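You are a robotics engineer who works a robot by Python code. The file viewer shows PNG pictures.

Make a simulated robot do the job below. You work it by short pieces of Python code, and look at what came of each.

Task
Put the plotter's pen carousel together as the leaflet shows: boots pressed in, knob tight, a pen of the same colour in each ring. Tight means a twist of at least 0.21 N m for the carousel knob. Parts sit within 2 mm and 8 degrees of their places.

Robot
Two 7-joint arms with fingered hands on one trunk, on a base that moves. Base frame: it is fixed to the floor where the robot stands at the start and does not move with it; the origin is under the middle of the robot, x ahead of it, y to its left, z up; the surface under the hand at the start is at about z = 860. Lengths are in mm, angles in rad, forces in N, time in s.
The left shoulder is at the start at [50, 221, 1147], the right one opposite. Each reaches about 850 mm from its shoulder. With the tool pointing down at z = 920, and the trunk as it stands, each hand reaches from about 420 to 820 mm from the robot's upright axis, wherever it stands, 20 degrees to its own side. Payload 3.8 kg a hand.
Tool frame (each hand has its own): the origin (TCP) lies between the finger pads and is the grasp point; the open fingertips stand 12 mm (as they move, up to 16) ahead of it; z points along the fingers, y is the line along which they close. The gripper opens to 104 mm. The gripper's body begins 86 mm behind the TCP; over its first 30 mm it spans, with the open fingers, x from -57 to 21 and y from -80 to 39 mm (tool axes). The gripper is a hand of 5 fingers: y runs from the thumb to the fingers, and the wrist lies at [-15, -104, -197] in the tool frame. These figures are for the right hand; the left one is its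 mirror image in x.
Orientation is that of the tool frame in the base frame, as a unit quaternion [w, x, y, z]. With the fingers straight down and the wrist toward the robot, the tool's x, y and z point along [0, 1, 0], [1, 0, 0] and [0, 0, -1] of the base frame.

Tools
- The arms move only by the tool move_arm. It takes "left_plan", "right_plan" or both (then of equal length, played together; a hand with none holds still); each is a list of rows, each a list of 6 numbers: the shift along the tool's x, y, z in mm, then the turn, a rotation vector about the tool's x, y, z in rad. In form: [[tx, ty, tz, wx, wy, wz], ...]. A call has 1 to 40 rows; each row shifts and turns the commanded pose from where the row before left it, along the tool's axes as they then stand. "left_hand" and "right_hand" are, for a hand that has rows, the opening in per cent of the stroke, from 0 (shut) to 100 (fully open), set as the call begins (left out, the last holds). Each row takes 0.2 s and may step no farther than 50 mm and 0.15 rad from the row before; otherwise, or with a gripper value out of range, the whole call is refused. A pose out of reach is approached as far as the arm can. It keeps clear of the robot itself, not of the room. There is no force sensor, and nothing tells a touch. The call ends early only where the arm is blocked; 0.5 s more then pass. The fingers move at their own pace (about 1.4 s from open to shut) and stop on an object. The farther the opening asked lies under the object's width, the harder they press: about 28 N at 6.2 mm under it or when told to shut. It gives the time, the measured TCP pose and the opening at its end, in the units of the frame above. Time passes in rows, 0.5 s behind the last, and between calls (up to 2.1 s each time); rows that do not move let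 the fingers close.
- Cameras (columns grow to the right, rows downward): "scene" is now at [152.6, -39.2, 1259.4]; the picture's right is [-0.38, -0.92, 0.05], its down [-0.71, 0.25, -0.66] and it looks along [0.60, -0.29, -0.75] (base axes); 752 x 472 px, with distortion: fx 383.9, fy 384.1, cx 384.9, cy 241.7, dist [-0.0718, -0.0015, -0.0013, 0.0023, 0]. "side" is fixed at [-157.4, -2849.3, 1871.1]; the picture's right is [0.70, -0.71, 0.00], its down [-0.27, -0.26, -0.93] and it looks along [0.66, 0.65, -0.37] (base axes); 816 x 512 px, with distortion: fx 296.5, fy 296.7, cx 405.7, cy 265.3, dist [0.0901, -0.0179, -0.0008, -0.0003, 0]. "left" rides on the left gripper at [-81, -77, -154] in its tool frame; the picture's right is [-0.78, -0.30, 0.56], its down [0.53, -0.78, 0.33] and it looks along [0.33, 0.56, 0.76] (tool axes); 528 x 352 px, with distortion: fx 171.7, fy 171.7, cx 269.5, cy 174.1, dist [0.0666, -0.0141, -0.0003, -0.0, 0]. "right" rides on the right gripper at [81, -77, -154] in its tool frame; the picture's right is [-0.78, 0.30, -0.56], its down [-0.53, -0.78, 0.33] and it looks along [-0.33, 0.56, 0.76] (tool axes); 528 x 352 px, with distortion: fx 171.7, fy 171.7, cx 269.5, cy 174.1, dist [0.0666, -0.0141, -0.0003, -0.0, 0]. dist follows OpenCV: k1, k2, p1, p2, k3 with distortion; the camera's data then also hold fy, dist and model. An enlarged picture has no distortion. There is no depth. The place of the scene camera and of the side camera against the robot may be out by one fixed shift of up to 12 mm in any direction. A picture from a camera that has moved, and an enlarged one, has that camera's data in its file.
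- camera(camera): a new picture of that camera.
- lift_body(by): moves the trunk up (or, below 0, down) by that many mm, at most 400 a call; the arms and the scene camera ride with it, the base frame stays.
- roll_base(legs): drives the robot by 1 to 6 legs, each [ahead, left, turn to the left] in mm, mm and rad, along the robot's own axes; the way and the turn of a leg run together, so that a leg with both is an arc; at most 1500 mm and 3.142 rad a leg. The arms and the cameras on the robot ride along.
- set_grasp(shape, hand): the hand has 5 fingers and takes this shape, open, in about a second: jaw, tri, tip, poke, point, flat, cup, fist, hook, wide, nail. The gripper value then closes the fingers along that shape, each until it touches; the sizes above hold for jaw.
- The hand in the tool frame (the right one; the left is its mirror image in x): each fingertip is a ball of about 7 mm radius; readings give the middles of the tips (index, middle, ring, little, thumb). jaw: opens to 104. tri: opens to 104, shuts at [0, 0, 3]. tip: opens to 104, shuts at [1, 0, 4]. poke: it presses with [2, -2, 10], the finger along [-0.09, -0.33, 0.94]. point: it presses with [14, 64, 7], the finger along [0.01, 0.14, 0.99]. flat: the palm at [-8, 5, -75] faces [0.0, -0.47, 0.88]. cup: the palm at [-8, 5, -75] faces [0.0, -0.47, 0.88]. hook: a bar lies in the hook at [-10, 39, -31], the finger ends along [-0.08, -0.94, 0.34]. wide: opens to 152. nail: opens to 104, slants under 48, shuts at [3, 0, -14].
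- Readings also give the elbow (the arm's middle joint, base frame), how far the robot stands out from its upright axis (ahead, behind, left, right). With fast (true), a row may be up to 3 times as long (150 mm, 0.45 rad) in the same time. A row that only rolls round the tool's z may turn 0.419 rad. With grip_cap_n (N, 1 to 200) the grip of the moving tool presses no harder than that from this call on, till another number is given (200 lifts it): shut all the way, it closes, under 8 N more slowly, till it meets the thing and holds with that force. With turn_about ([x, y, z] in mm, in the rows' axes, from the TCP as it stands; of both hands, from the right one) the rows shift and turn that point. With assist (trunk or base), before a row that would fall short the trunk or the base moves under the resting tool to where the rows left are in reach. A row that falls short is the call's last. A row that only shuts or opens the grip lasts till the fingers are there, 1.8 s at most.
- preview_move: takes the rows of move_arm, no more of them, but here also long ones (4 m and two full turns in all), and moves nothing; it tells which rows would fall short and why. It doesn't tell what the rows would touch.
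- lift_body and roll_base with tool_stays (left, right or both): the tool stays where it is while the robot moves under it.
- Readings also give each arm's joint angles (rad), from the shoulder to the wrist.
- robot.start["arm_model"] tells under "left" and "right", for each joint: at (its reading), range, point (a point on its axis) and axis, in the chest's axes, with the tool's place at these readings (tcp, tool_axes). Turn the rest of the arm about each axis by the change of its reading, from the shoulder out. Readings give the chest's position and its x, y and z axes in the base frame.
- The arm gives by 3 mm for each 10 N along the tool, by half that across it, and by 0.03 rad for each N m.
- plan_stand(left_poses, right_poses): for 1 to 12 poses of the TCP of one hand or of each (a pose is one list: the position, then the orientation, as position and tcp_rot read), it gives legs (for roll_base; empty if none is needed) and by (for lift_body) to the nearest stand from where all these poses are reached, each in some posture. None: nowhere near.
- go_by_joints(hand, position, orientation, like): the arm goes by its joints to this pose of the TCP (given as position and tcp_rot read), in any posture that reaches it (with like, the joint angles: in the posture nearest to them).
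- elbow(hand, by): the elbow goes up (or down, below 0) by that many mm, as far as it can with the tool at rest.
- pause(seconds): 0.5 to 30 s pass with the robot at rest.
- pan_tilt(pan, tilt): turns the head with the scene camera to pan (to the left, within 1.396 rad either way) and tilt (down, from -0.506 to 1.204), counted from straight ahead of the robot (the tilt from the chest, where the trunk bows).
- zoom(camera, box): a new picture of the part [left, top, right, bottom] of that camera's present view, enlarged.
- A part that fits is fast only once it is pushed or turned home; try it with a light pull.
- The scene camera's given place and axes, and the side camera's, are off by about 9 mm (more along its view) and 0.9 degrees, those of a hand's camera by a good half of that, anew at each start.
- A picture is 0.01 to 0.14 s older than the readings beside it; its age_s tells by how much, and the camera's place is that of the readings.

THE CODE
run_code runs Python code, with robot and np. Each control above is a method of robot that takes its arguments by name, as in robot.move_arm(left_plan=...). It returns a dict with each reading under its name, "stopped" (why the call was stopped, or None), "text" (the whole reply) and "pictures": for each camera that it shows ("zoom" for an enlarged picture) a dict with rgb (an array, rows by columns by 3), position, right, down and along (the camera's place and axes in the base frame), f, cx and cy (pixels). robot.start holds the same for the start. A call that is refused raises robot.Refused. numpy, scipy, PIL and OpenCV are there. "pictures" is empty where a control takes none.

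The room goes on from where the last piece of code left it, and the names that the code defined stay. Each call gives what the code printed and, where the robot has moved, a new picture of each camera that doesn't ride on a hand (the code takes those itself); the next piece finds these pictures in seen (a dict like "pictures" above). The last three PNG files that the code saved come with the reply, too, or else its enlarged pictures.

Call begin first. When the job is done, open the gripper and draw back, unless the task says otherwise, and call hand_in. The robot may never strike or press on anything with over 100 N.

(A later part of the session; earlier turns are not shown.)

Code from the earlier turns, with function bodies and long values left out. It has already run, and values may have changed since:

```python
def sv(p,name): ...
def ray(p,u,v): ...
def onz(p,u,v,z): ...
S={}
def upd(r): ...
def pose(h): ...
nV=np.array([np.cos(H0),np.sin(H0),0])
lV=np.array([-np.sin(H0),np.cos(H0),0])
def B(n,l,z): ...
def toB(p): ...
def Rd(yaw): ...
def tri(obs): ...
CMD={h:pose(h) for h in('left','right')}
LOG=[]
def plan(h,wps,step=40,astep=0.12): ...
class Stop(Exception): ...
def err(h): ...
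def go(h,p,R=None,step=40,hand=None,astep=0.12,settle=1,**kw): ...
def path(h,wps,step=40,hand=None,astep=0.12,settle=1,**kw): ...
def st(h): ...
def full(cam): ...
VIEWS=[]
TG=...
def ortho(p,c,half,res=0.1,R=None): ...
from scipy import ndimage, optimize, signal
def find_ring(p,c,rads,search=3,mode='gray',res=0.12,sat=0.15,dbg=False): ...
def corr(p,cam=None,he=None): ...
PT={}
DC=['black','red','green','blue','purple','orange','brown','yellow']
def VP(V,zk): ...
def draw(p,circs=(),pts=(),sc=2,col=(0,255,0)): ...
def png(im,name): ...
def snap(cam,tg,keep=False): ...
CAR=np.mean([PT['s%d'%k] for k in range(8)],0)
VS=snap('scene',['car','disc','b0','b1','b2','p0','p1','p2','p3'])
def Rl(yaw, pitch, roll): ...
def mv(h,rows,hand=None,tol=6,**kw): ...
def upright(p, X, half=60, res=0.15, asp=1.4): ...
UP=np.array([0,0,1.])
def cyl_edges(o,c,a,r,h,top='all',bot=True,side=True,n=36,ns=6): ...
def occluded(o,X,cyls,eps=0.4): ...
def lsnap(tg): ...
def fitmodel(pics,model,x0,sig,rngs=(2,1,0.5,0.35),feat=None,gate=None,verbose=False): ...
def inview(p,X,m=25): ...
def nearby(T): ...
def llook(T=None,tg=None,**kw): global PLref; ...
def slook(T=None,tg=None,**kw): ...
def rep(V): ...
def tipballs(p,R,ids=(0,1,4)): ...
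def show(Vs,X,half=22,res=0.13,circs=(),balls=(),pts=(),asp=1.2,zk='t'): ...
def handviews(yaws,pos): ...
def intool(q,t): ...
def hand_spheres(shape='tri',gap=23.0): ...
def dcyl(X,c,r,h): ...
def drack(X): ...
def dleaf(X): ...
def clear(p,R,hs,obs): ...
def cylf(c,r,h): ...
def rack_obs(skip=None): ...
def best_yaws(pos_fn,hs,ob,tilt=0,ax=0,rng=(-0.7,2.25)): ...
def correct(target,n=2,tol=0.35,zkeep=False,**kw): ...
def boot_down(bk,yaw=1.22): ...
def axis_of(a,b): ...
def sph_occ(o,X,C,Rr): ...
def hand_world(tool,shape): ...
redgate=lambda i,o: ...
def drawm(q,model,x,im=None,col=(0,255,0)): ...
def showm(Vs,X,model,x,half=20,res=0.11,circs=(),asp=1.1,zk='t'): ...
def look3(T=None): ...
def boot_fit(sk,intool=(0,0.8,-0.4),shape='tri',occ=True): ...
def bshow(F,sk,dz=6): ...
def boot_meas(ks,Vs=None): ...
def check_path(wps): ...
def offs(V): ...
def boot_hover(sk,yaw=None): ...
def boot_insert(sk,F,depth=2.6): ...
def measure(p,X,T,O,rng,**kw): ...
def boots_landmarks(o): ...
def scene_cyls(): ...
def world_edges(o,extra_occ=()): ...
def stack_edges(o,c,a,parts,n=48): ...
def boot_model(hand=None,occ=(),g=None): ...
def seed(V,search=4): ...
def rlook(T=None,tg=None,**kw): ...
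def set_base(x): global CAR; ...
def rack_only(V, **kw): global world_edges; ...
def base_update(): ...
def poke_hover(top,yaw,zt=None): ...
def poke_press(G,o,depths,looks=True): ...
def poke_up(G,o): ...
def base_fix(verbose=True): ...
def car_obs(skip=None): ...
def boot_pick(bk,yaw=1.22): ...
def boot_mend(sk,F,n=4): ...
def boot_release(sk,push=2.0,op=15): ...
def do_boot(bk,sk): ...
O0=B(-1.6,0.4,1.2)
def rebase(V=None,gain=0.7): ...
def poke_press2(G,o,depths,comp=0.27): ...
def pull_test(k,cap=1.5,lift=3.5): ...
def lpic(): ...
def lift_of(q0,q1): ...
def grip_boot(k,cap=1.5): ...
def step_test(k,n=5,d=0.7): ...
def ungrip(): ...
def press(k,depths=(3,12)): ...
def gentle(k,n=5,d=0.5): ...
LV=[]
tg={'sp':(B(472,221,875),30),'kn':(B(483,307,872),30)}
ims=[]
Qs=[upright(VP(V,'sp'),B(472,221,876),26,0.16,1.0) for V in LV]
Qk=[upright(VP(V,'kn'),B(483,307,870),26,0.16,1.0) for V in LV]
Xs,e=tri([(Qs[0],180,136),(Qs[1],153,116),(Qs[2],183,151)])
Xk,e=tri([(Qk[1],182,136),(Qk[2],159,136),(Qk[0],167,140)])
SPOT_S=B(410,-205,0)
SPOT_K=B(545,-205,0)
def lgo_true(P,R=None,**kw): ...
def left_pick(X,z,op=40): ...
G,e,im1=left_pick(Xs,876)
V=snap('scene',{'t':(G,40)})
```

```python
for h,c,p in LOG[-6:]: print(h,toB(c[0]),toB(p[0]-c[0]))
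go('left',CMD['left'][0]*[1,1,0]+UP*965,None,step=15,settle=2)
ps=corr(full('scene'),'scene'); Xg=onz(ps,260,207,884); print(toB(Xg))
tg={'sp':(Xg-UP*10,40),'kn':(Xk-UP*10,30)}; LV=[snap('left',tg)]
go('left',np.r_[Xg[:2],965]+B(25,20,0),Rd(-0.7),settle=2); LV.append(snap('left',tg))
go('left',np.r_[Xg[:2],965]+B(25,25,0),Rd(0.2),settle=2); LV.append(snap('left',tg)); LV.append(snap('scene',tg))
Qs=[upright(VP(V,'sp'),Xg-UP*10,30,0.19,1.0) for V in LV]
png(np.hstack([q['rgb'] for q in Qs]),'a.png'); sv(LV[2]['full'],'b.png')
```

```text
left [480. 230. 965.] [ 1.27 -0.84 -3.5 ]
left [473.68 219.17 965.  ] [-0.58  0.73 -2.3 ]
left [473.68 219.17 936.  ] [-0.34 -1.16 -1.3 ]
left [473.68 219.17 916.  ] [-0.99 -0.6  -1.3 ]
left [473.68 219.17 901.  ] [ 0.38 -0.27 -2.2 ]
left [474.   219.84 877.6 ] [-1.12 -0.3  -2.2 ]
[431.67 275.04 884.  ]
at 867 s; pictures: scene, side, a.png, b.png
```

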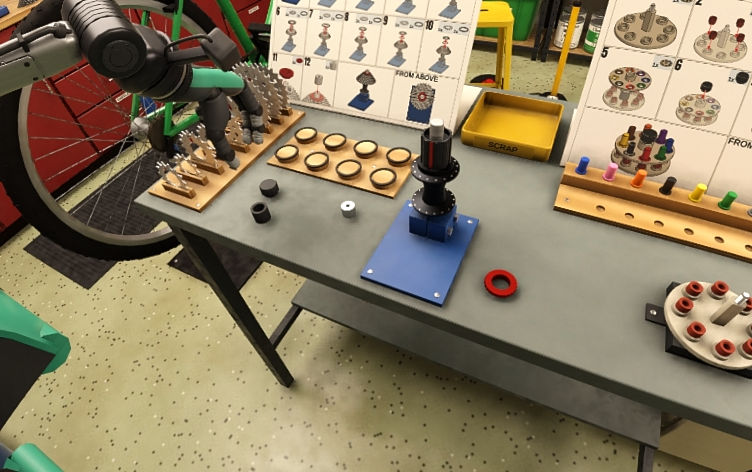

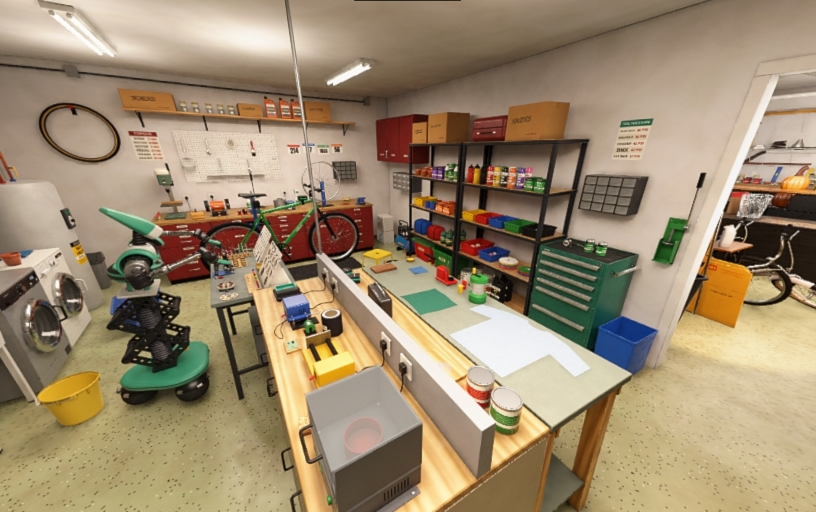

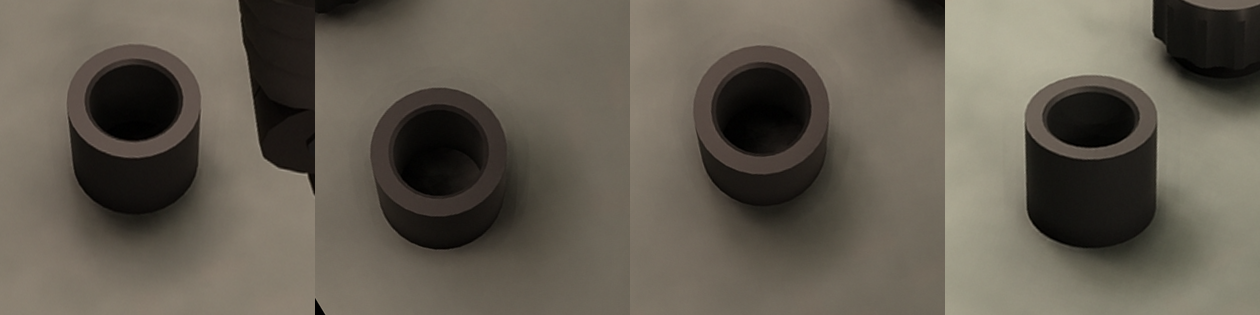

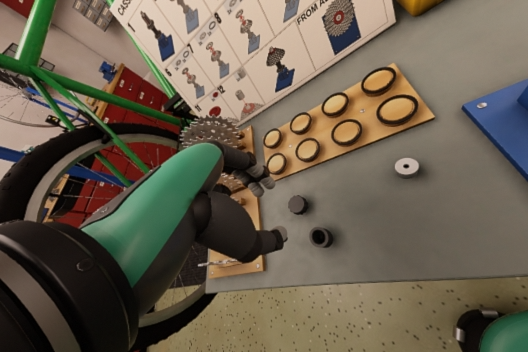

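```python
Xs,e=tri([(Qs[0],134,99),(Qs[1],124,151),(Qs[2],131,109)]); print(toB(Xs),e)
def left_pick(X,z,rads,yaw,op=42):
    R=Rd(yaw); G=np.r_[X[:2],z]-R[:,1]*1.5; ims=[]
    go('left',np.r_[G[:2],965],R,hand=op,settle=1); es=[]
    for dz in (60,40,25):
        es.append(lgo_true(G+UP*dz,R,step=15)); V=snap('left',{'t':(X,25)}); Y,s=find_ring(VP(V,'t'),X,rads,5,res=0.2)
        print(dz,'seen',None if Y is None else toB(Y-X),round(s,2)); ims.append(draw(upright(VP(V,'t'),X-UP*8,30,0.2,1.0),[(X,rads[0][0])],sc=1))
        if Y is None or s<0.3 or np.linalg.norm(Y-X)>4: png(np.hstack(ims),'a.png'); raise Stop('part not where expected')
    e=np.mean(es,0); go('left',G-e,R,step=6,settle=2); st('left')
    V=snap('left',{'t':(X,25)}); ims.append(draw(upright(VP(V,'t'),X-UP*8,30,0.2,1.0),[(X,rads[0][0])],sc=1)); png(np.hstack(ims),'a.png')
    return G,e
G,e=left_pick(Xs,876,[(12.5,1),(8.8,1)],-0.7)
```

```text
[429.11 281.47 886.14] [0.35, 0.31, 0.64]
60 seen [-0.01 -0.59  0.  ] 0.61
40 seen [ 0.19 -1.16  0.  ] 0.59
25 seen [-0.87 -0.42  0.  ] 0.61
left t 873.1 cmdB [428.7 282.7 877.8] err [-0.6 -0.1 -0.5] [ 0.  0. -3.] open 43.3 J [ 1.15  1.72 -1.27  1.9   2.   -0.76 -0.74] elb [  44.  395. 1165.]
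at 873 s; pictures: scene, side, a.png
```

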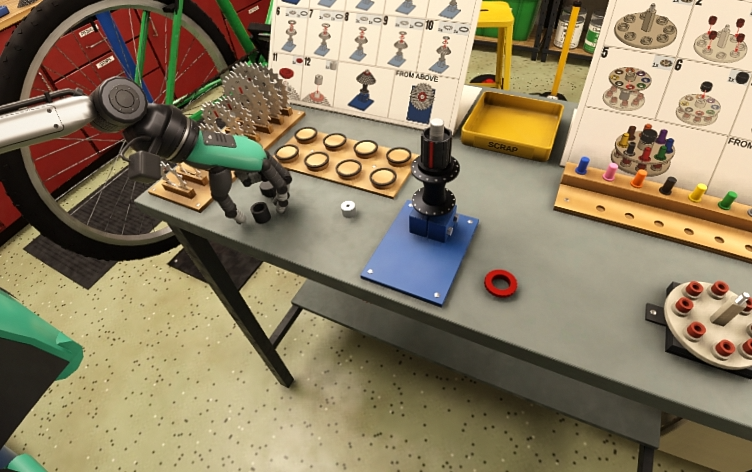

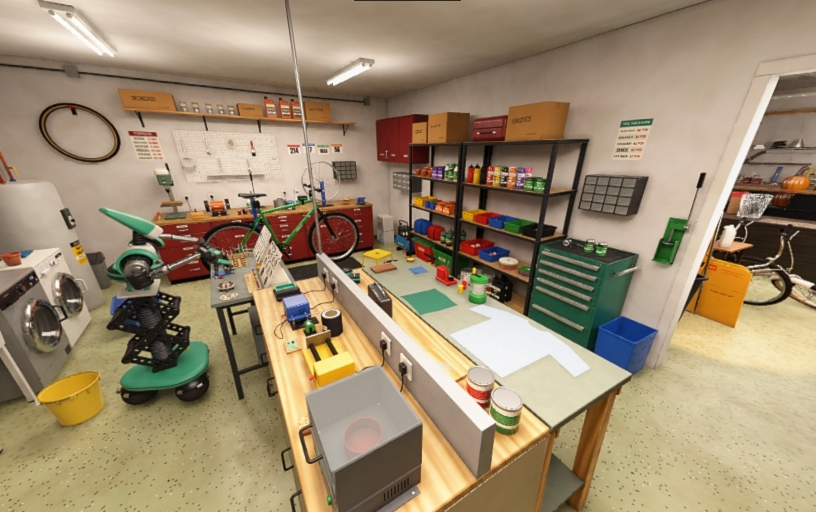

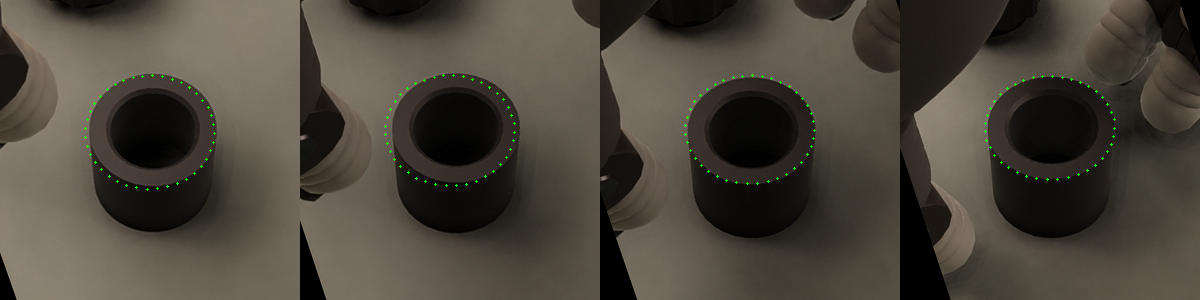

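```python
def left_carry(spot,zpick,yaw=-0.3,lo=14,hi=30):
    mv('left',[[0]*6]*5,hand=0,grip_cap_n=12); print('opening',S['left_opening'])
    path('left',[(CMD['left'][0]+UP*15,None,6),(CMD['left'][0]*[1,1,0]+UP*960,None,20)]); print('opening',S['left_opening'])
    V=snap('left',{'t':(CMD['left'][0],25)}); im1=upright(VP(V,'t'),CMD['left'][0],30,0.2,1.0)['rgb']; png(im1,'a.png')
    assert lo<S['left_opening']<hi
    R=Rd(yaw); p=CMD['left'][0]
    wps=[(p*[1,1,0]+UP*1085,None),(B(440,40,1085),R),(spot+UP*1085,R),(spot+UP*(zpick+40),R)]
    r=robot.preview_move(left_plan=plan('left',wps+[(spot+UP*zpick,R)],4000,3)); assert 'every row' in r['text'],r['text']
    path('left',wps,step=35,settle=2); st('left'); assert lo<S['left_opening']<hi
    V=snap('left',{'t':(CMD['left'][0],25)}); png(np.hstack([im1,upright(VP(V,'t'),CMD['left'][0],30,0.2,1.0)['rgb']]),'a.png')
left_carry(SPOT_S,877)
upd(robot.pan_tilt(pan=-0.35,tilt=0.72))
```

```text
opening 14.2
opening 14.0
Traceback (most recent call last):
  File "code86", line 12, in <module>
    left_carry(SPOT_S,877)
    ~~~~~~~~~~^^^^^^^^^^^^
  File "code86", line 6, in left_carry
    assert lo<S['left_opening']<hi
           ^^^^^^^^^^^^^^^^^^^^^^^
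AssertionError
at 877 s; pictures: scene, side, a.png
```

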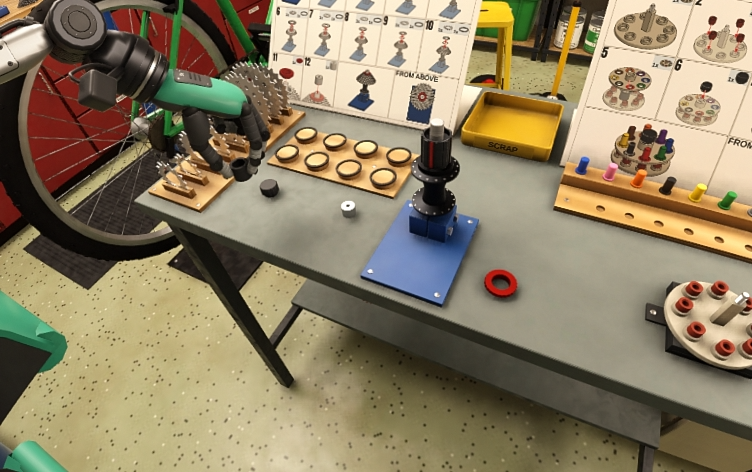

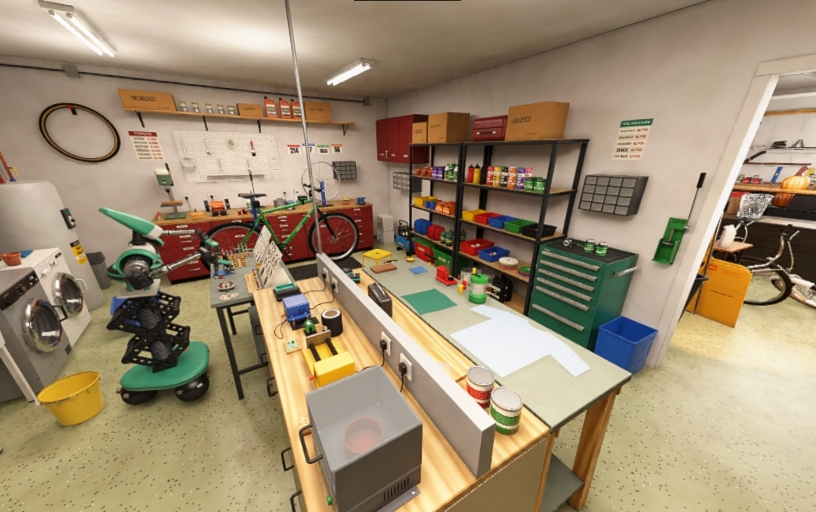

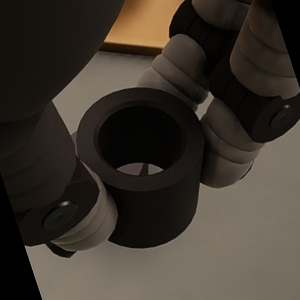

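```python
print(S['left_fingertips'])
T=CMD['left'][0]; V=snap('left',{'t':(T,20)}); V2=snap('scene',{'t':(T,25)})
png(np.hstack([(upright(VP(v,'t'),T,26,0.1,1.1)['rgb'].astype(float)*1.7).clip(0,255).astype(np.uint8) for v in (V,V2)]),'a.png')
```

```text
[[-9.8, 12.2, 4.1], [8.8, 13.7, 3.5], [24.9, -3.4, -66.4], [37.4, -5.8, -71.3], [-0.8, -18.9, 3.0]]
at 877 s; pictures: a.png
```

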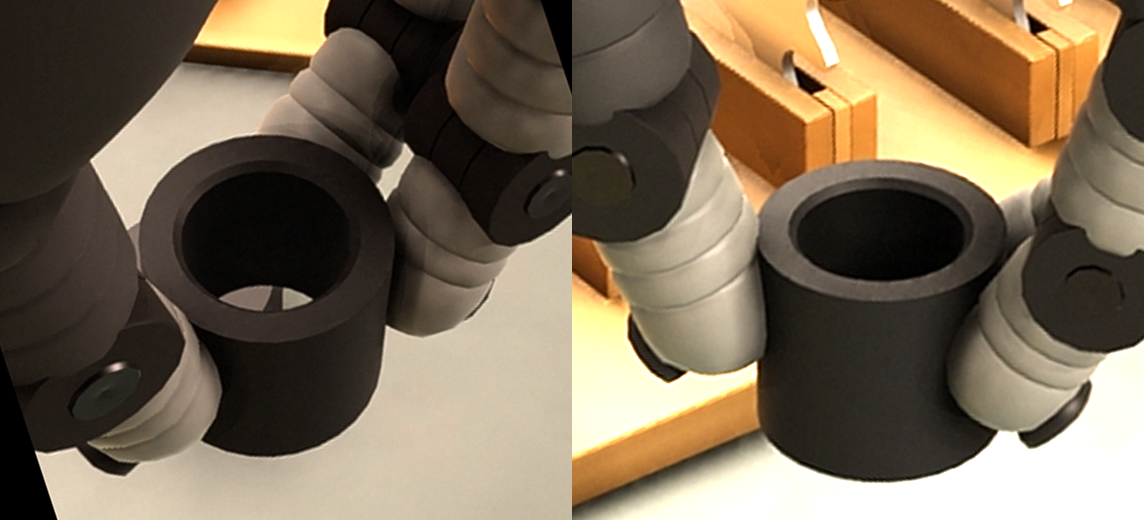

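```python
def left_over(spot,zpick,yaw=-0.3):
    R=Rd(yaw); p=CMD['left'][0]; o0=S['left_opening']
    wps=[(p*[1,1,0]+UP*1085,None),(B(440,40,1085),R),(spot+UP*1085,R),(spot+UP*(zpick+40),R)]
    r=robot.preview_move(left_plan=plan('left',wps+[(spot+UP*zpick,R)],4000,3)); assert 'every row' in r['text'],r['text']
    path('left',wps,step=35,settle=2); st('left'); assert abs(S['left_opening']-o0)<3
    V=snap('left',{'t':(CMD['left'][0],25)}); png(upright(VP(V,'t'),CMD['left'][0],30,0.2,1.0)['rgb'],'a.png')
left_over(SPOT_S,877)
upd(robot.pan_tilt(pan=-0.35,tilt=0.72))
```

```text
left t 882.8 cmdB [ 410. -205.  917.] err [ 1.4 -1.4 -5.5] [ 1. -4. -3.] open 14.3 J [ 1.51  0.33 -1.52  2.05  0.75 -1.53  1.4 ] elb [ 330.  170. 1090.]
at 884 s; pictures: scene, side, a.png
```

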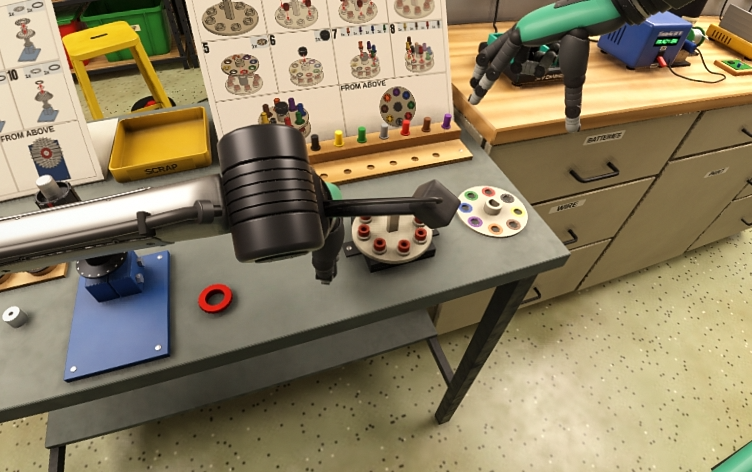

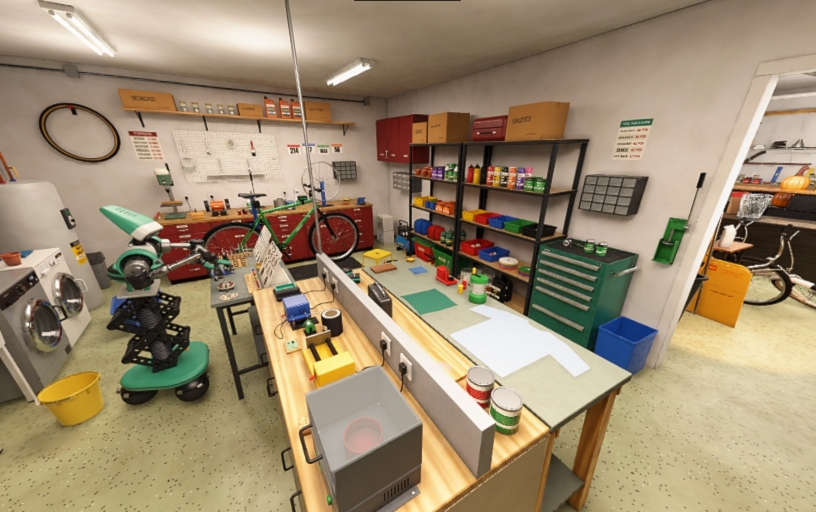

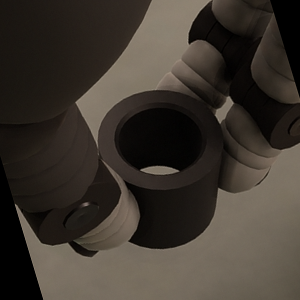

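```python
def left_put(zpick,op=40):
    es=[]
    for dz in (24,16,9):
        go('left',CMD['left'][0]*[1,1,0]+UP*(zpick+dz-(np.mean(es) if es else err('left')[0][2])),None,step=6,tol=9); es.append(err('left')[0][2])
    e=np.mean(es); print(es)
    for dz in (3,1,-1,-2.5):
        go('left',CMD['left'][0]*[1,1,0]+UP*(zpick+dz-e),None,step=2,tol=9); print(dz,'read z',pose('left')[0][2],'give',round(err('left')[0][2]-e,1))
        if err('left')[0][2]-e>1.8: break
    mv('left',[[0]*6]*4,hand=op,tol=9)
    path('left',[(CMD['left'][0]+UP*30,None,8),(CMD['left'][0]*[1,1,0]+UP*985,None,25)],tol=9)
    CMD['left']=(CMD['left'][0]+UP*e,CMD['left'][1])
left_put(877)
V=snap('left',{'t':(SPOT_S+UP*875,30)}); png(upright(VP(V,'t'),SPOT_S+UP*875,30,0.15,1.0)['rgb'],'a.png')
path('left',[(CMD['left'][0]*[1,1,0]+UP*1085,None),(B(440,40,1085),Rd(-0.3)),(np.r_[Xk[:2],1085],Rd(-0.3)),(np.r_[Xk[:2],985],Rd(-0.3))],tol=9); st('left')
V=snap('left',{'t':(Xk,40)}); png(draw(upright(VP(V,'t'),Xk,40,0.2,1.3),[(Xk,13.3)],sc=1),'b.png')
```

```text
[np.float64(-3.60000000000025), np.float64(-3.500000000000341), np.float64(-1.5500000000004093)]
3 read z 880.9 give 0.9
1 read z 879.2 give 1.2
-1 read z 876.5 give 0.5
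-2.5 read z 875.4 give 0.9
left t 898.7 cmdB [482.4 303.9 985. ] err [ 1.7  1.1 -0.4] [-0. -6. -3.] open 40.4 J [ 1.21  1.64 -0.99  1.85  1.68 -0.99 -0.09] elb [  62.  394. 1159.]
at 899 s; pictures: scene, side, a.png, b.png
```

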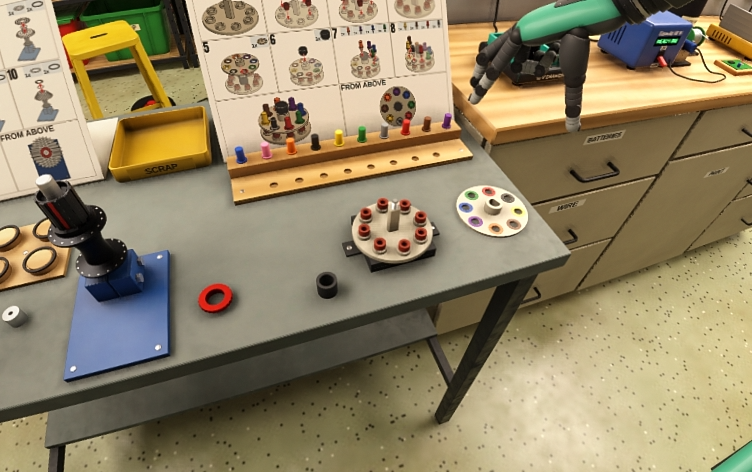

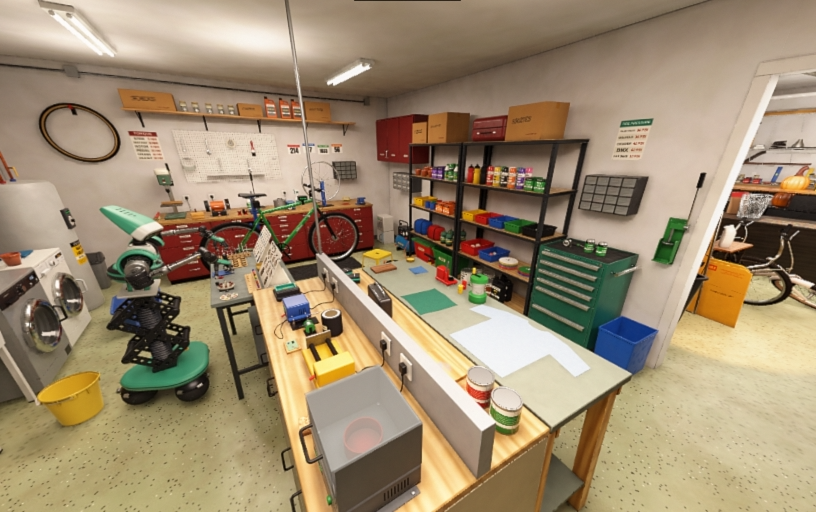

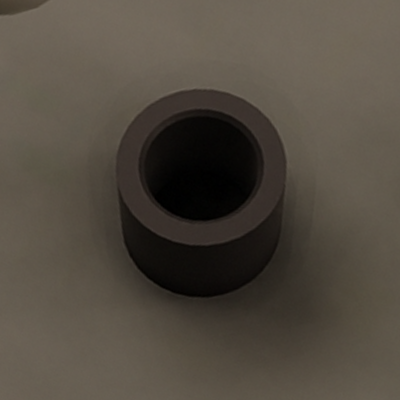

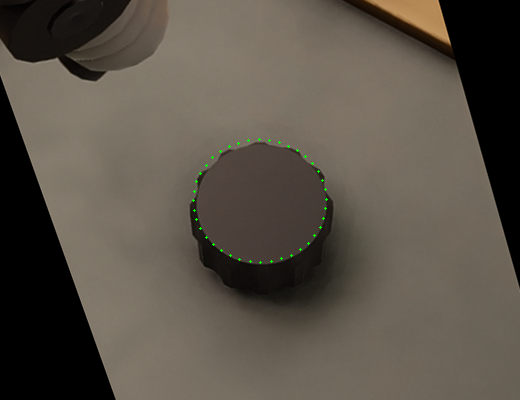

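```python
def left_pick(X,z,rads,yaw,op=42,thr=0.2):
    R=Rd(yaw); G=np.r_[X[:2],z]-R[:,1]*1.5; ims=[]
    go('left',np.r_[G[:2],965],R,hand=op,settle=1); es=[]
    for dz in (60,40,25):
        es.append(lgo_true(G+UP*dz,R,step=15)); V=snap('left',{'t':(X,25)}); Y,s=find_ring(VP(V,'t'),X,rads,5,res=0.2)
        print(dz,'seen',None if Y is None else toB(Y-X),round(s,2)); ims.append(draw(upright(VP(V,'t'),X-UP*8,30,0.2,1.0),[(X,rads[0][0])],sc=1))
        if Y is None or s<thr or np.linalg.norm(Y-X)>4: png(np.hstack(ims),'a.png'); raise Stop('part not where expected')
    e=np.mean(es,0); go('left',G-e,R,step=6,settle=2); st('left')
    V=snap('left',{'t':(X,25)}); ims.append(draw(upright(VP(V,'t'),X-UP*8,30,0.2,1.0),[(X,rads[0][0])],sc=1)); png(np.hstack(ims),'a.png')
    return G,e
G,e=left_pick(Xk,876.5,[(13.2,1)],-0.4,op=46)
```

```text
60 seen [-5.4  -4.73  0.  ] 0.25
Traceback (most recent call last):
  File "code90", line 12, in <module>
    G,e=left_pick(Xk,876.5,[(13.2,1)],-0.4,op=46)
        ~~~~~~~~~^^^^^^^^^^^^^^^^^^^^^^^^^^^^^^^^
  File "code90", line 8, in left_pick
    if Y is None or s<thr or np.linalg.norm(Y-X)>4: png(np.hstack(ims),'a.png'); raise Stop('part not where expected')
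                                                                                 ^^^^^^^^^^^^^^^^^^^^^^^^^^^^^^^^^^^^^
Stop: part not where expected
at 900 s; pictures: scene, side, a.png
```

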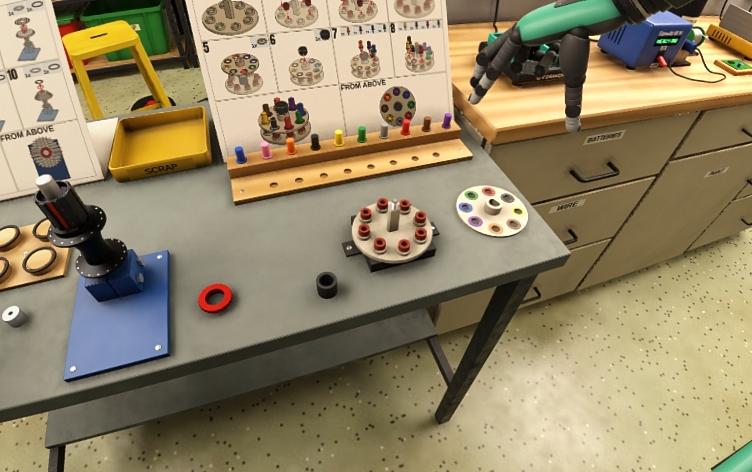

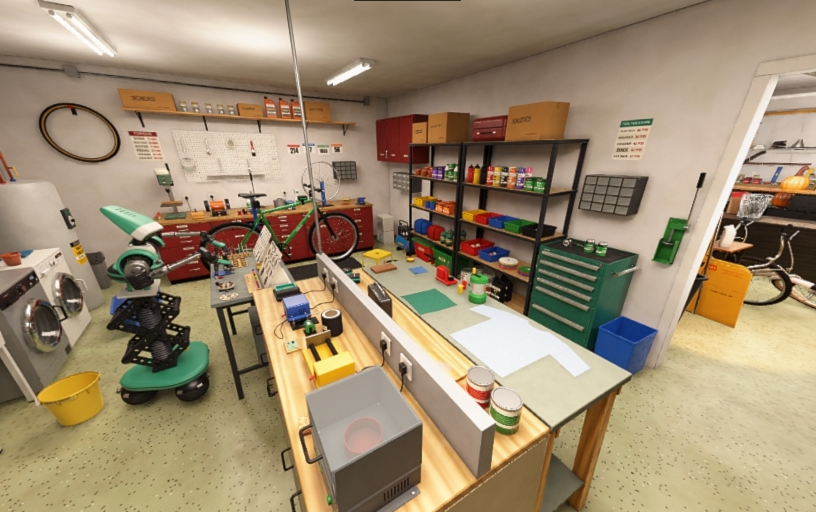

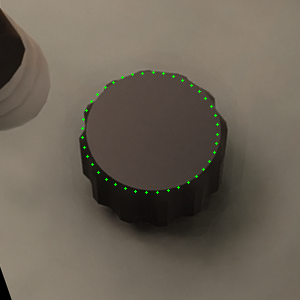

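```python
def dark_center(p,X,half=24):
    im=ortho(p,X,half,0.3).astype(float).mean(2); bg=np.percentile(im,80); m=im<0.72*bg
    lab,n=ndimage.label(ndimage.binary_opening(m,iterations=2)); c=im.shape[0]//2; l=lab[c,c]
    if l==0: return None
    j,i=ndimage.center_of_mass(lab==l); return X-(i-c)*0.3*lV-(j-c)*0.3*nV
R=Rd(-0.4); G=np.r_[Xk[:2],876.5]-R[:,1]*1.5; es=[err('left')[0][0]*nV+err('left')[0][1]*lV+err('left')[0][2]*UP]; ims=[]
for dz in (40,25):
    es.append(lgo_true(G+UP*dz,R,step=15)); V=snap('left',{'t':(Xk,25)}); Y=dark_center(VP(V,'t'),Xk-UP*7); print(None if Y is None else toB(Y-Xk))
    ims.append(draw(upright(VP(V,'t'),Xk-UP*8,30,0.2,1.0),[(Xk,13.2)],sc=1)); png(np.hstack(ims),'a.png')
    assert Y is not None and np.linalg.norm((Y-Xk)[:2])<7
go('left',G-np.mean(es,0),R,step=6,settle=2); st('left')
V=snap('left',{'t':(Xk,25)}); ims.append(draw(upright(VP(V,'t'),Xk-UP*8,30,0.2,1.0),[(Xk,13.2)],sc=1)); png(np.hstack(ims),'a.png')
```

```text
[-3.62 -4.73 -7.  ]
[-4.28 -5.39 -7.  ]
left t 903.3 cmdB [480.4 305.  875.1] err [ 2.2 -0.3  2.1] [ 1. -4.  7.] open 45.3 J [ 1.05  1.61 -1.13  1.8   1.72 -0.71 -0.29] elb [  71.  394. 1147.]
at 903 s; pictures: scene, side, a.png
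```

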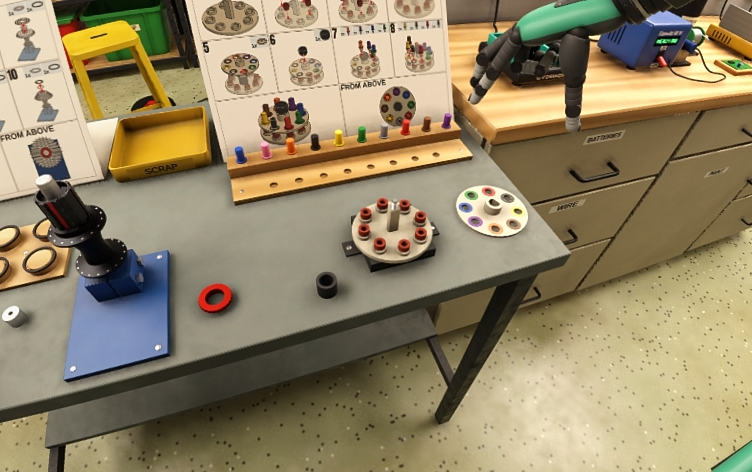

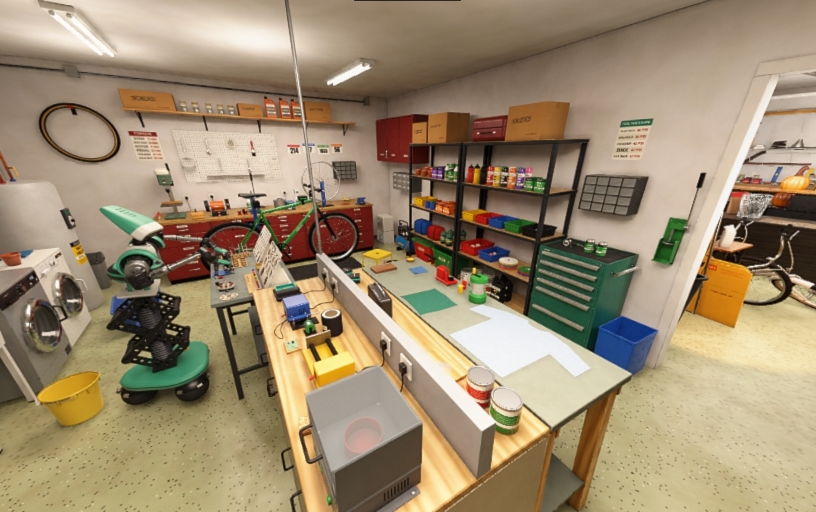

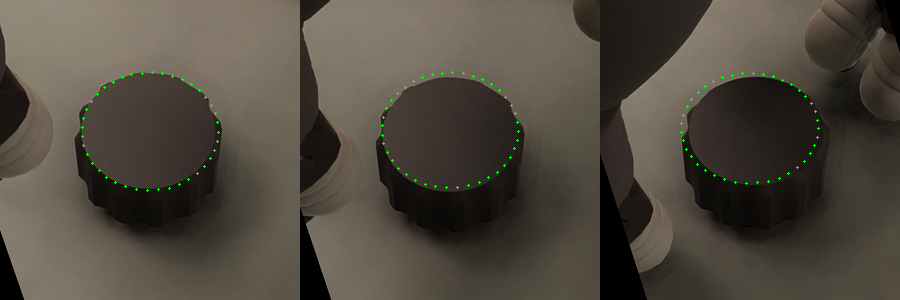

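```python
SPOT_K=B(528,-205,0); zk_=pose('left')[0][2]
mv('left',[[0]*6]*5,hand=0,grip_cap_n=12); print('opening',S['left_opening'])
path('left',[(CMD['left'][0]+UP*15,None,6),(CMD['left'][0]*[1,1,0]+UP*960,None,20)]); print('opening',S['left_opening'],S['left_fingertips'])
V=snap('left',{'t':(CMD['left'][0],25)}); png(upright(VP(V,'t'),CMD['left'][0],30,0.2,1.0)['rgb'],'b.png')
assert 14<S['left_opening']<30
left_over(SPOT_K,zk_)
```

```text
opening 19.2
opening 18.8 [[-8.9, 16.3, 3.7], [8.8, 16.0, 3.7], [24.8, -4.4, -65.3], [36.8, -6.1, -71.2], [0.9, -19.9, 3.7]]
left t 913.3 cmdB [ 528.  -205.   917.2] err [ 0.3 -0.   2.1] [-2. -4.  2.] open 18.0 J [ 1.48  0.28 -1.41  1.66  0.79 -1.36  1.08] elb [ 334.  152. 1088.]
at 913 s; pictures: scene, side, b.png, a.png
```

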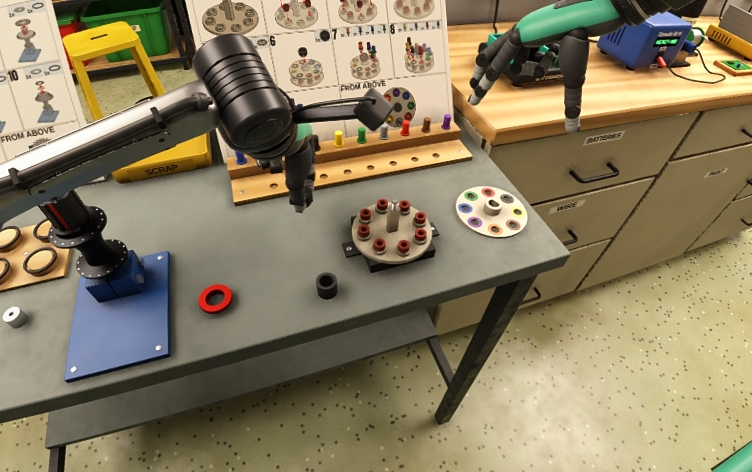

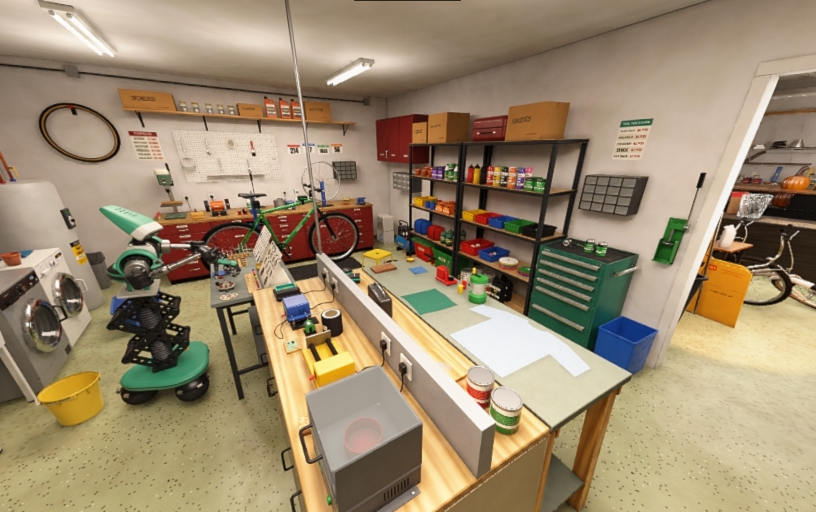

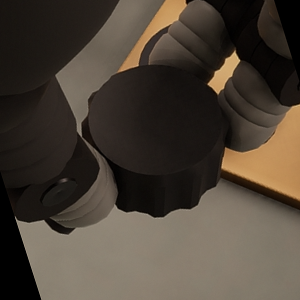

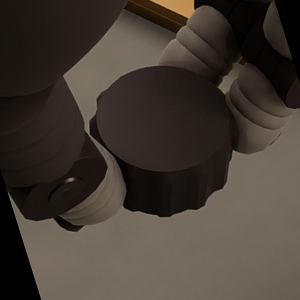

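```python
left_put(zk_-0.5,op=42)
path('left',[(CMD['left'][0]*[1,1,0]+UP*1100,None),(B(480,0,1130),Rl(-0.1,0.2,0))],tol=9); upd(robot.set_grasp(shape='fist',hand='left')); st('left')
RV=[]; XS_=SPOT_S+UP*883+Rd(-0.3)[:,1]*0; XK_=SPOT_K+UP*880
tg={'car':TG['car'],'sp':(XS_-UP*10,30),'kn':(XK_-UP*10,30)}
for p,y in (((470,-240,985),0.7),((480,-200,985),1.6),((500,-230,985),0.0)):
    go('right',B(*p),Rd(y),hand=40,settle=2,tol=9); V=rlook(tg=tg); rep(V); RV.append(V)
rebase(V); RV.append(slook(tg=tg)); print(RV[-1]['q'])
ims=[]
for k,c,r in (('sp',XS_,12.5),('kn',XK_,13.2)):
    ims.append(np.hstack([draw(upright(VP(V,k),c-UP*10,26,0.16,1.0),[(c,r)],sc=1) for V in RV]))
png(np.vstack(ims),'a.png')
```

```text
[np.float64(1.599999999999909), np.float64(2.8999999999998636), np.float64(2.3499999999996817)]
3 read z 879.7 give -0.0
1 read z 877.5 give -0.2
-1 read z 876.1 give 0.4
-2.5 read z 875.7 give 1.5
left t 927.7 cmdB [ 480.   -0. 1130.] err [ 0.3 -1.8 -0.9] [ 4. -2.  3.] open 0.0 J [ 1.68  0.88 -1.01  2.19  1.07 -1.66  1.06] elb [ 256.  310. 1154.]
q (323, 428, 0.1) true [ 469.81 -241.82  986.66] true-cmd [-0.19 -1.82  1.66] rot [ 4.74  3.41 -1.34] true-read [-0.03 -1.2  -0.14]
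q (289, 471, 0.14) true [ 479.3  -199.21  987.7 ] true-cmd [-0.7   0.79  2.7 ] rot [4.76 5.54 4.22] true-read [-0.14  0.75  0.5 ]
q (223, 329, 0.12) true [ 500.34 -230.14  986.94] true-cmd [ 0.34 -0.14  1.94] rot [ 0.34 -0.77 -3.28] true-read [ 0.41 -0.01 -0.36]
rebase [ 1.35 -0.38  0.52] (223, 329, 0.12)
(449, 508, 0.07)
at 935 s; pictures: scene, side, a.png
```

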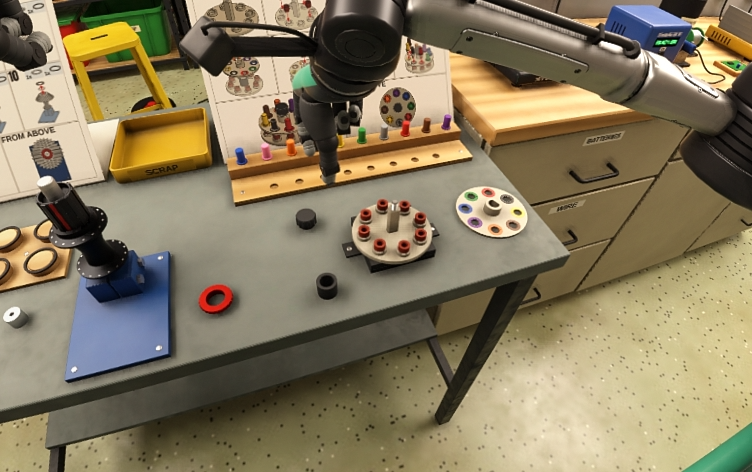

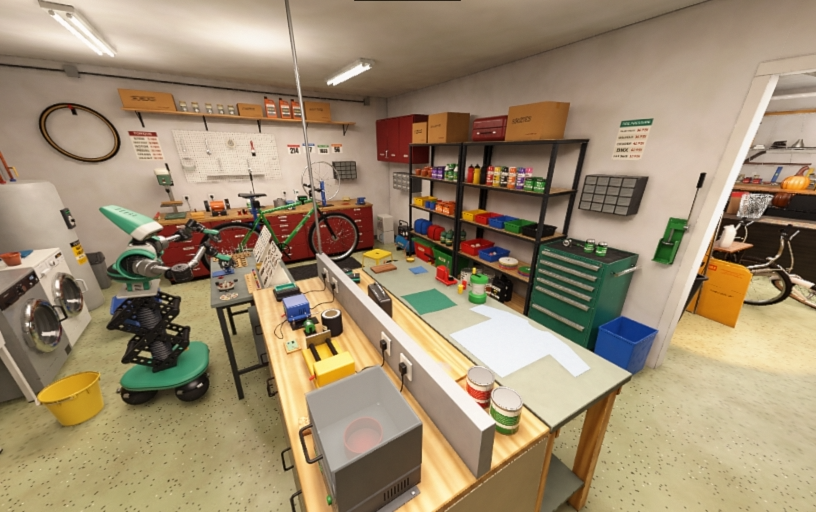

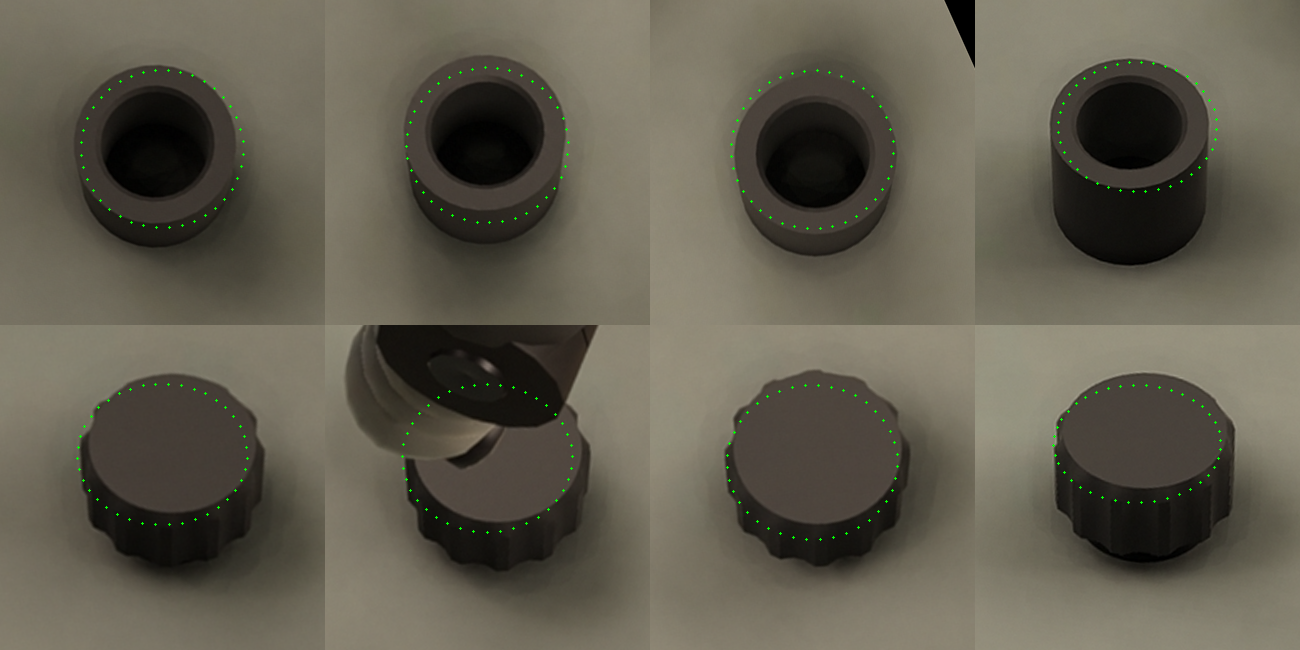

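```python
def spacer_model(hand=None,occ=(),free=False):
    def f(x,o):
        a=UP if free else axis_of(x[3],x[4]); r,h=(x[3],x[4]) if free else (SP['r'],SP['h'])
        X,T,O,K=cyl_edges(o,x[:3],a,r,h,top='all' if free else 'back',n=60,ns=10)
        m=~occluded(o,X,list(occ))
        if hand is not None: m&=~sph_occ(o,X,*hand)
        return X[m],T[m],O[m]
    return f
x,sd,q=fitmodel([VP(V,'sp') for V in RV],spacer_model(free=True),np.r_[XS_+B(0,1,1),12.5,22],[2,2,2,.5,2],rngs=(2,1.2,0.6,0.35)); print(toB(x[:3]),x[3:],q); XS_=x[:3]; SP=dict(r=x[3],h=x[4])
Qk=[upright(VP(V,'kn'),XK_-UP*10,26,0.16,1.0) for V in RV]
XK_,e=tri([(Qk[0],172,118),(Qk[2],168,122),(Qk[3],168,106)]); print('knob',toB(XK_),e)
x,sd,q=fitmodel([VP(RV[i],'kn') for i in (0,2,3)],lambda x,o:cyl_edges(o,x[:3],UP,x[3],0,bot=False,side=False,n=60)[:3],np.r_[XK_,13.2],[1,1,1,.3],rngs=(0.8,0.5,0.35)); print('knob',toB(x[:3]),x[3:],q); XK_=x[:3]
DISC0=np.mean([PT['d_'+c] for c in DC],0)
pics=[VP(VIEWS[i],'disc') for i in (7,9,10,16,17,18) if 'disc' in VIEWS[i]['z']]+[VP(VS,'disc')]
x,sd,q=fitmodel(pics,lambda x,o:cyl_edges(o,x[:3],UP,x[3],x[4],n=60)[:3],np.r_[DISC0+UP*13,13,13],[.5,.5,3,1,3],rngs=(2,1.2,0.6,0.35)); print('hub',toB(x[:3]-DISC0),x[3:],q,toB(DISC0)); HUB=x
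png(np.hstack([draw(upright(p,DISC0+UP*6,22,0.12,1.0),[(x[:3],x[3]),(x[:3],8.3),(x[:3]-UP*x[4],x[3])],sc=1) for p in (pics[0],pics[3],pics[-1])]),'a.png')
png(ortho(pics[3],x[:3],16,0.05),'b.png')
for up in (0,3,6):
    for gap in (20,27):
        ob={'stud':cylf(CAR+UP*47,4,14),'shaft':cylf(CAR+UP*34,8,12)}
        for j in range(8): ob['B%d'%j]=cylf(PT['s%d'%j]+UP*9.1,7.5,10)
        print(up,gap,best_yaws(lambda R:CAR+UP*(-5+SP['h']-3+up)-R[:,1]*1.0,hand_spheres('tri',gap),ob,rng=(0,1.6)))
```

```text
[ 409.74 -203.71  884.74] [12.43 21.93] [(95, 106), (84, 107), (102, 106), (107, 109)]
knob [ 528.98 -206.35  881.52] [0.07, 0.21, 0.28]
knob [ 529.09 -206.37  881.74] [12.98] [(50, 60), (49, 60), (57, 60)]
hub [ 0.04 -0.   13.73] [12.89 14.08] [(75, 100), (85, 101), (66, 100), (62, 97), (88, 99), (82, 99), (49, 102)] [ 466.43 -473.7   867.18]
0 20 [(0.7, 5.4, 'B5:t2.9'), (1.5, 5.4, 'B6:t2.9'), (0.0, 4.7, 'B0:m2.1')]
0 27 [(0.6, 3.1, 'B5:t2.9'), (1.4, 3.0, 'B6:t2.9'), (0.05, 2.6, 'B4:t2.9')]
3 20 [(0.0, 4.4, 'shaft:t3.0'), (0.05, 4.4, 'shaft:t3.0'), (0.1, 4.4, 'shaft:t3.0')]
3 27 [(1.35, 4.9, 'B1:m2.7'), (0.55, 4.8, 'B0:m2.7'), (0.6, 4.8, 'B5:t3.0')]
6 20 [(0.0, 3.3, 'shaft:t3.0'), (0.05, 3.3, 'shaft:t3.0'), (0.1, 3.3, 'shaft:t3.0')]
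6 27 [(0.1, 6.4, 'B4:t3.0'), (0.15, 6.4, 'shaft:i3.0'), (0.2, 6.4, 'shaft:i3.0')]
at 935 s; pictures: a.png, b.png
```

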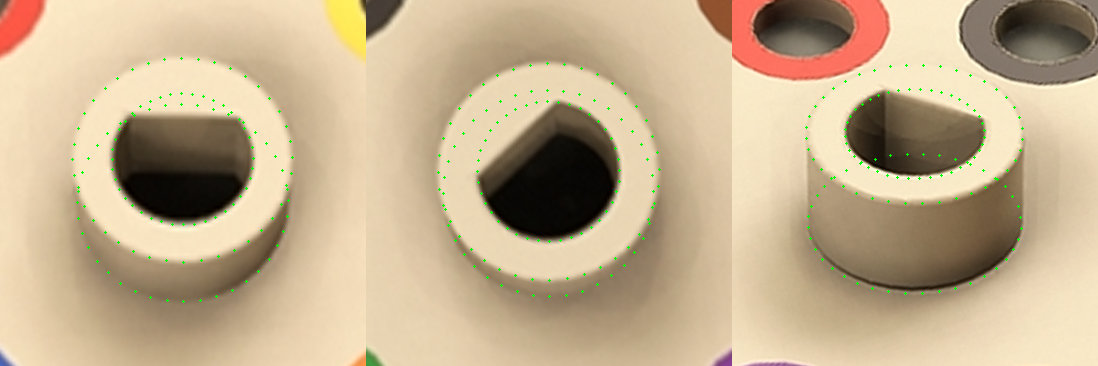

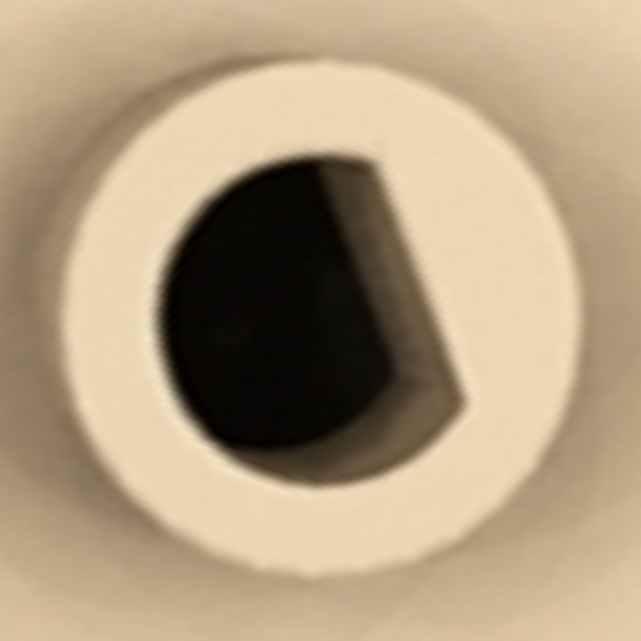

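```python
def rpick_down(X,zg,yaw,op,check,yoff=1.0,zstart=975):
    R=Rd(yaw); G=np.r_[X[:2],zg]-R[:,1]*yoff; p=CMD['right'][0]
    wps=[(np.r_[p[:2],max(p[2],zstart)],None),(np.r_[G[:2],zstart],R),(G+UP*45-O0,R,20)]
    check_path(wps+[(G,R)]); path('right',wps,hand=op,settle=2); os_=[]; ds=[]
    for dz in (45,28,17):
        if dz!=45: go('right',G+UP*dz+np.mean(ds,0)-np.mean(os_,0),None,step=8)
        V=rlook(tg={'car':TG['car'],'t':(X,25),'p':(B(655,toB(X)[1],900),70)}); Y=check(V,X); os_.append(offs(V)); print(dz,V['q'],'part',None if Y is None else toB(Y-X),'off',toB(offs(V)))
        if Y is None or np.linalg.norm(Y-X)>3.5: png(draw(VP(V,'t'),[(X,12)]),'a.png'); raise Stop('part not where expected')
        ds.append((Y-X)*[1,1,0])
    o=np.average(os_,0,[1,1.5,2]); G=G+np.mean(ds,0)
    go('right',G-o,None,step=5); V=rlook(tg={'car':TG['car'],'t':(X,25),'p':(B(655,toB(X)[1],900),70)}); e=V['tool'][0]-G; Y=check(V,X)
    print('at part',toB(e),V['q'],'part',None if Y is None else toB(Y-X))
    if np.linalg.norm(e)>1.0: go('right',CMD['right'][0]-0.7*e,None); V=rlook(tg={'car':TG['car'],'t':(X,25),'p':(B(655,toB(X)[1],900),70)}); print('at part',toB(V['tool'][0]-G))
    return V,G
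def chk_spacer(V,X):
    Y,s=find_ring(VP(V,'t'),X,[(12.45,1),(8.4,1)],4,res=0.15); return Y if s>0.3 else None
V,G=rpick_down(XS_,881.5,0.65,34,chk_spacer)
im1=show([slook(XS_),V],XS_-UP*8,24,0.14,[(XS_,12.45)])
mv('right',[[0]*6]*5,hand=0,grip_cap_n=10); print(S['right_opening'],S['right_fingertips'])
path('right',[(CMD['right'][0]+UP*15,None,5),(CMD['right'][0]*[1,1,0]+UP*975,None,20)]); print(S['right_opening'])
T=CMD['right'][0]; png(np.vstack([im1,show([slook(T),rlook(T)],T-UP*8,24,0.14)]),'a.png')
```

```text
45 (170, 260, 0.13) part [-0.62  0.4   0.  ] off [-3.11  1.75  1.74]
28 (196, 347, 0.12) part [-0.66  0.18  0.  ] off [-3.42  1.45  1.23]
17 (204, 431, 0.12) part [-0.57  0.25  0.  ] off [-3.14  1.48  1.22]
at part [ 0.77 -1.53 -0.71] (245, 552, 0.15) part [-0.76 -0.05  0.  ]
at part [-0.55  0.43  0.28]
16.8 [[7.5, 12.5, 3.7], [-7.8, 15.6, 4.1], [-24.7, -7.1, -62.6], [-35.7, -7.1, -68.3], [0.0, -16.9, 2.9]]
16.1
at 946 s; pictures: scene, side, a.png
```

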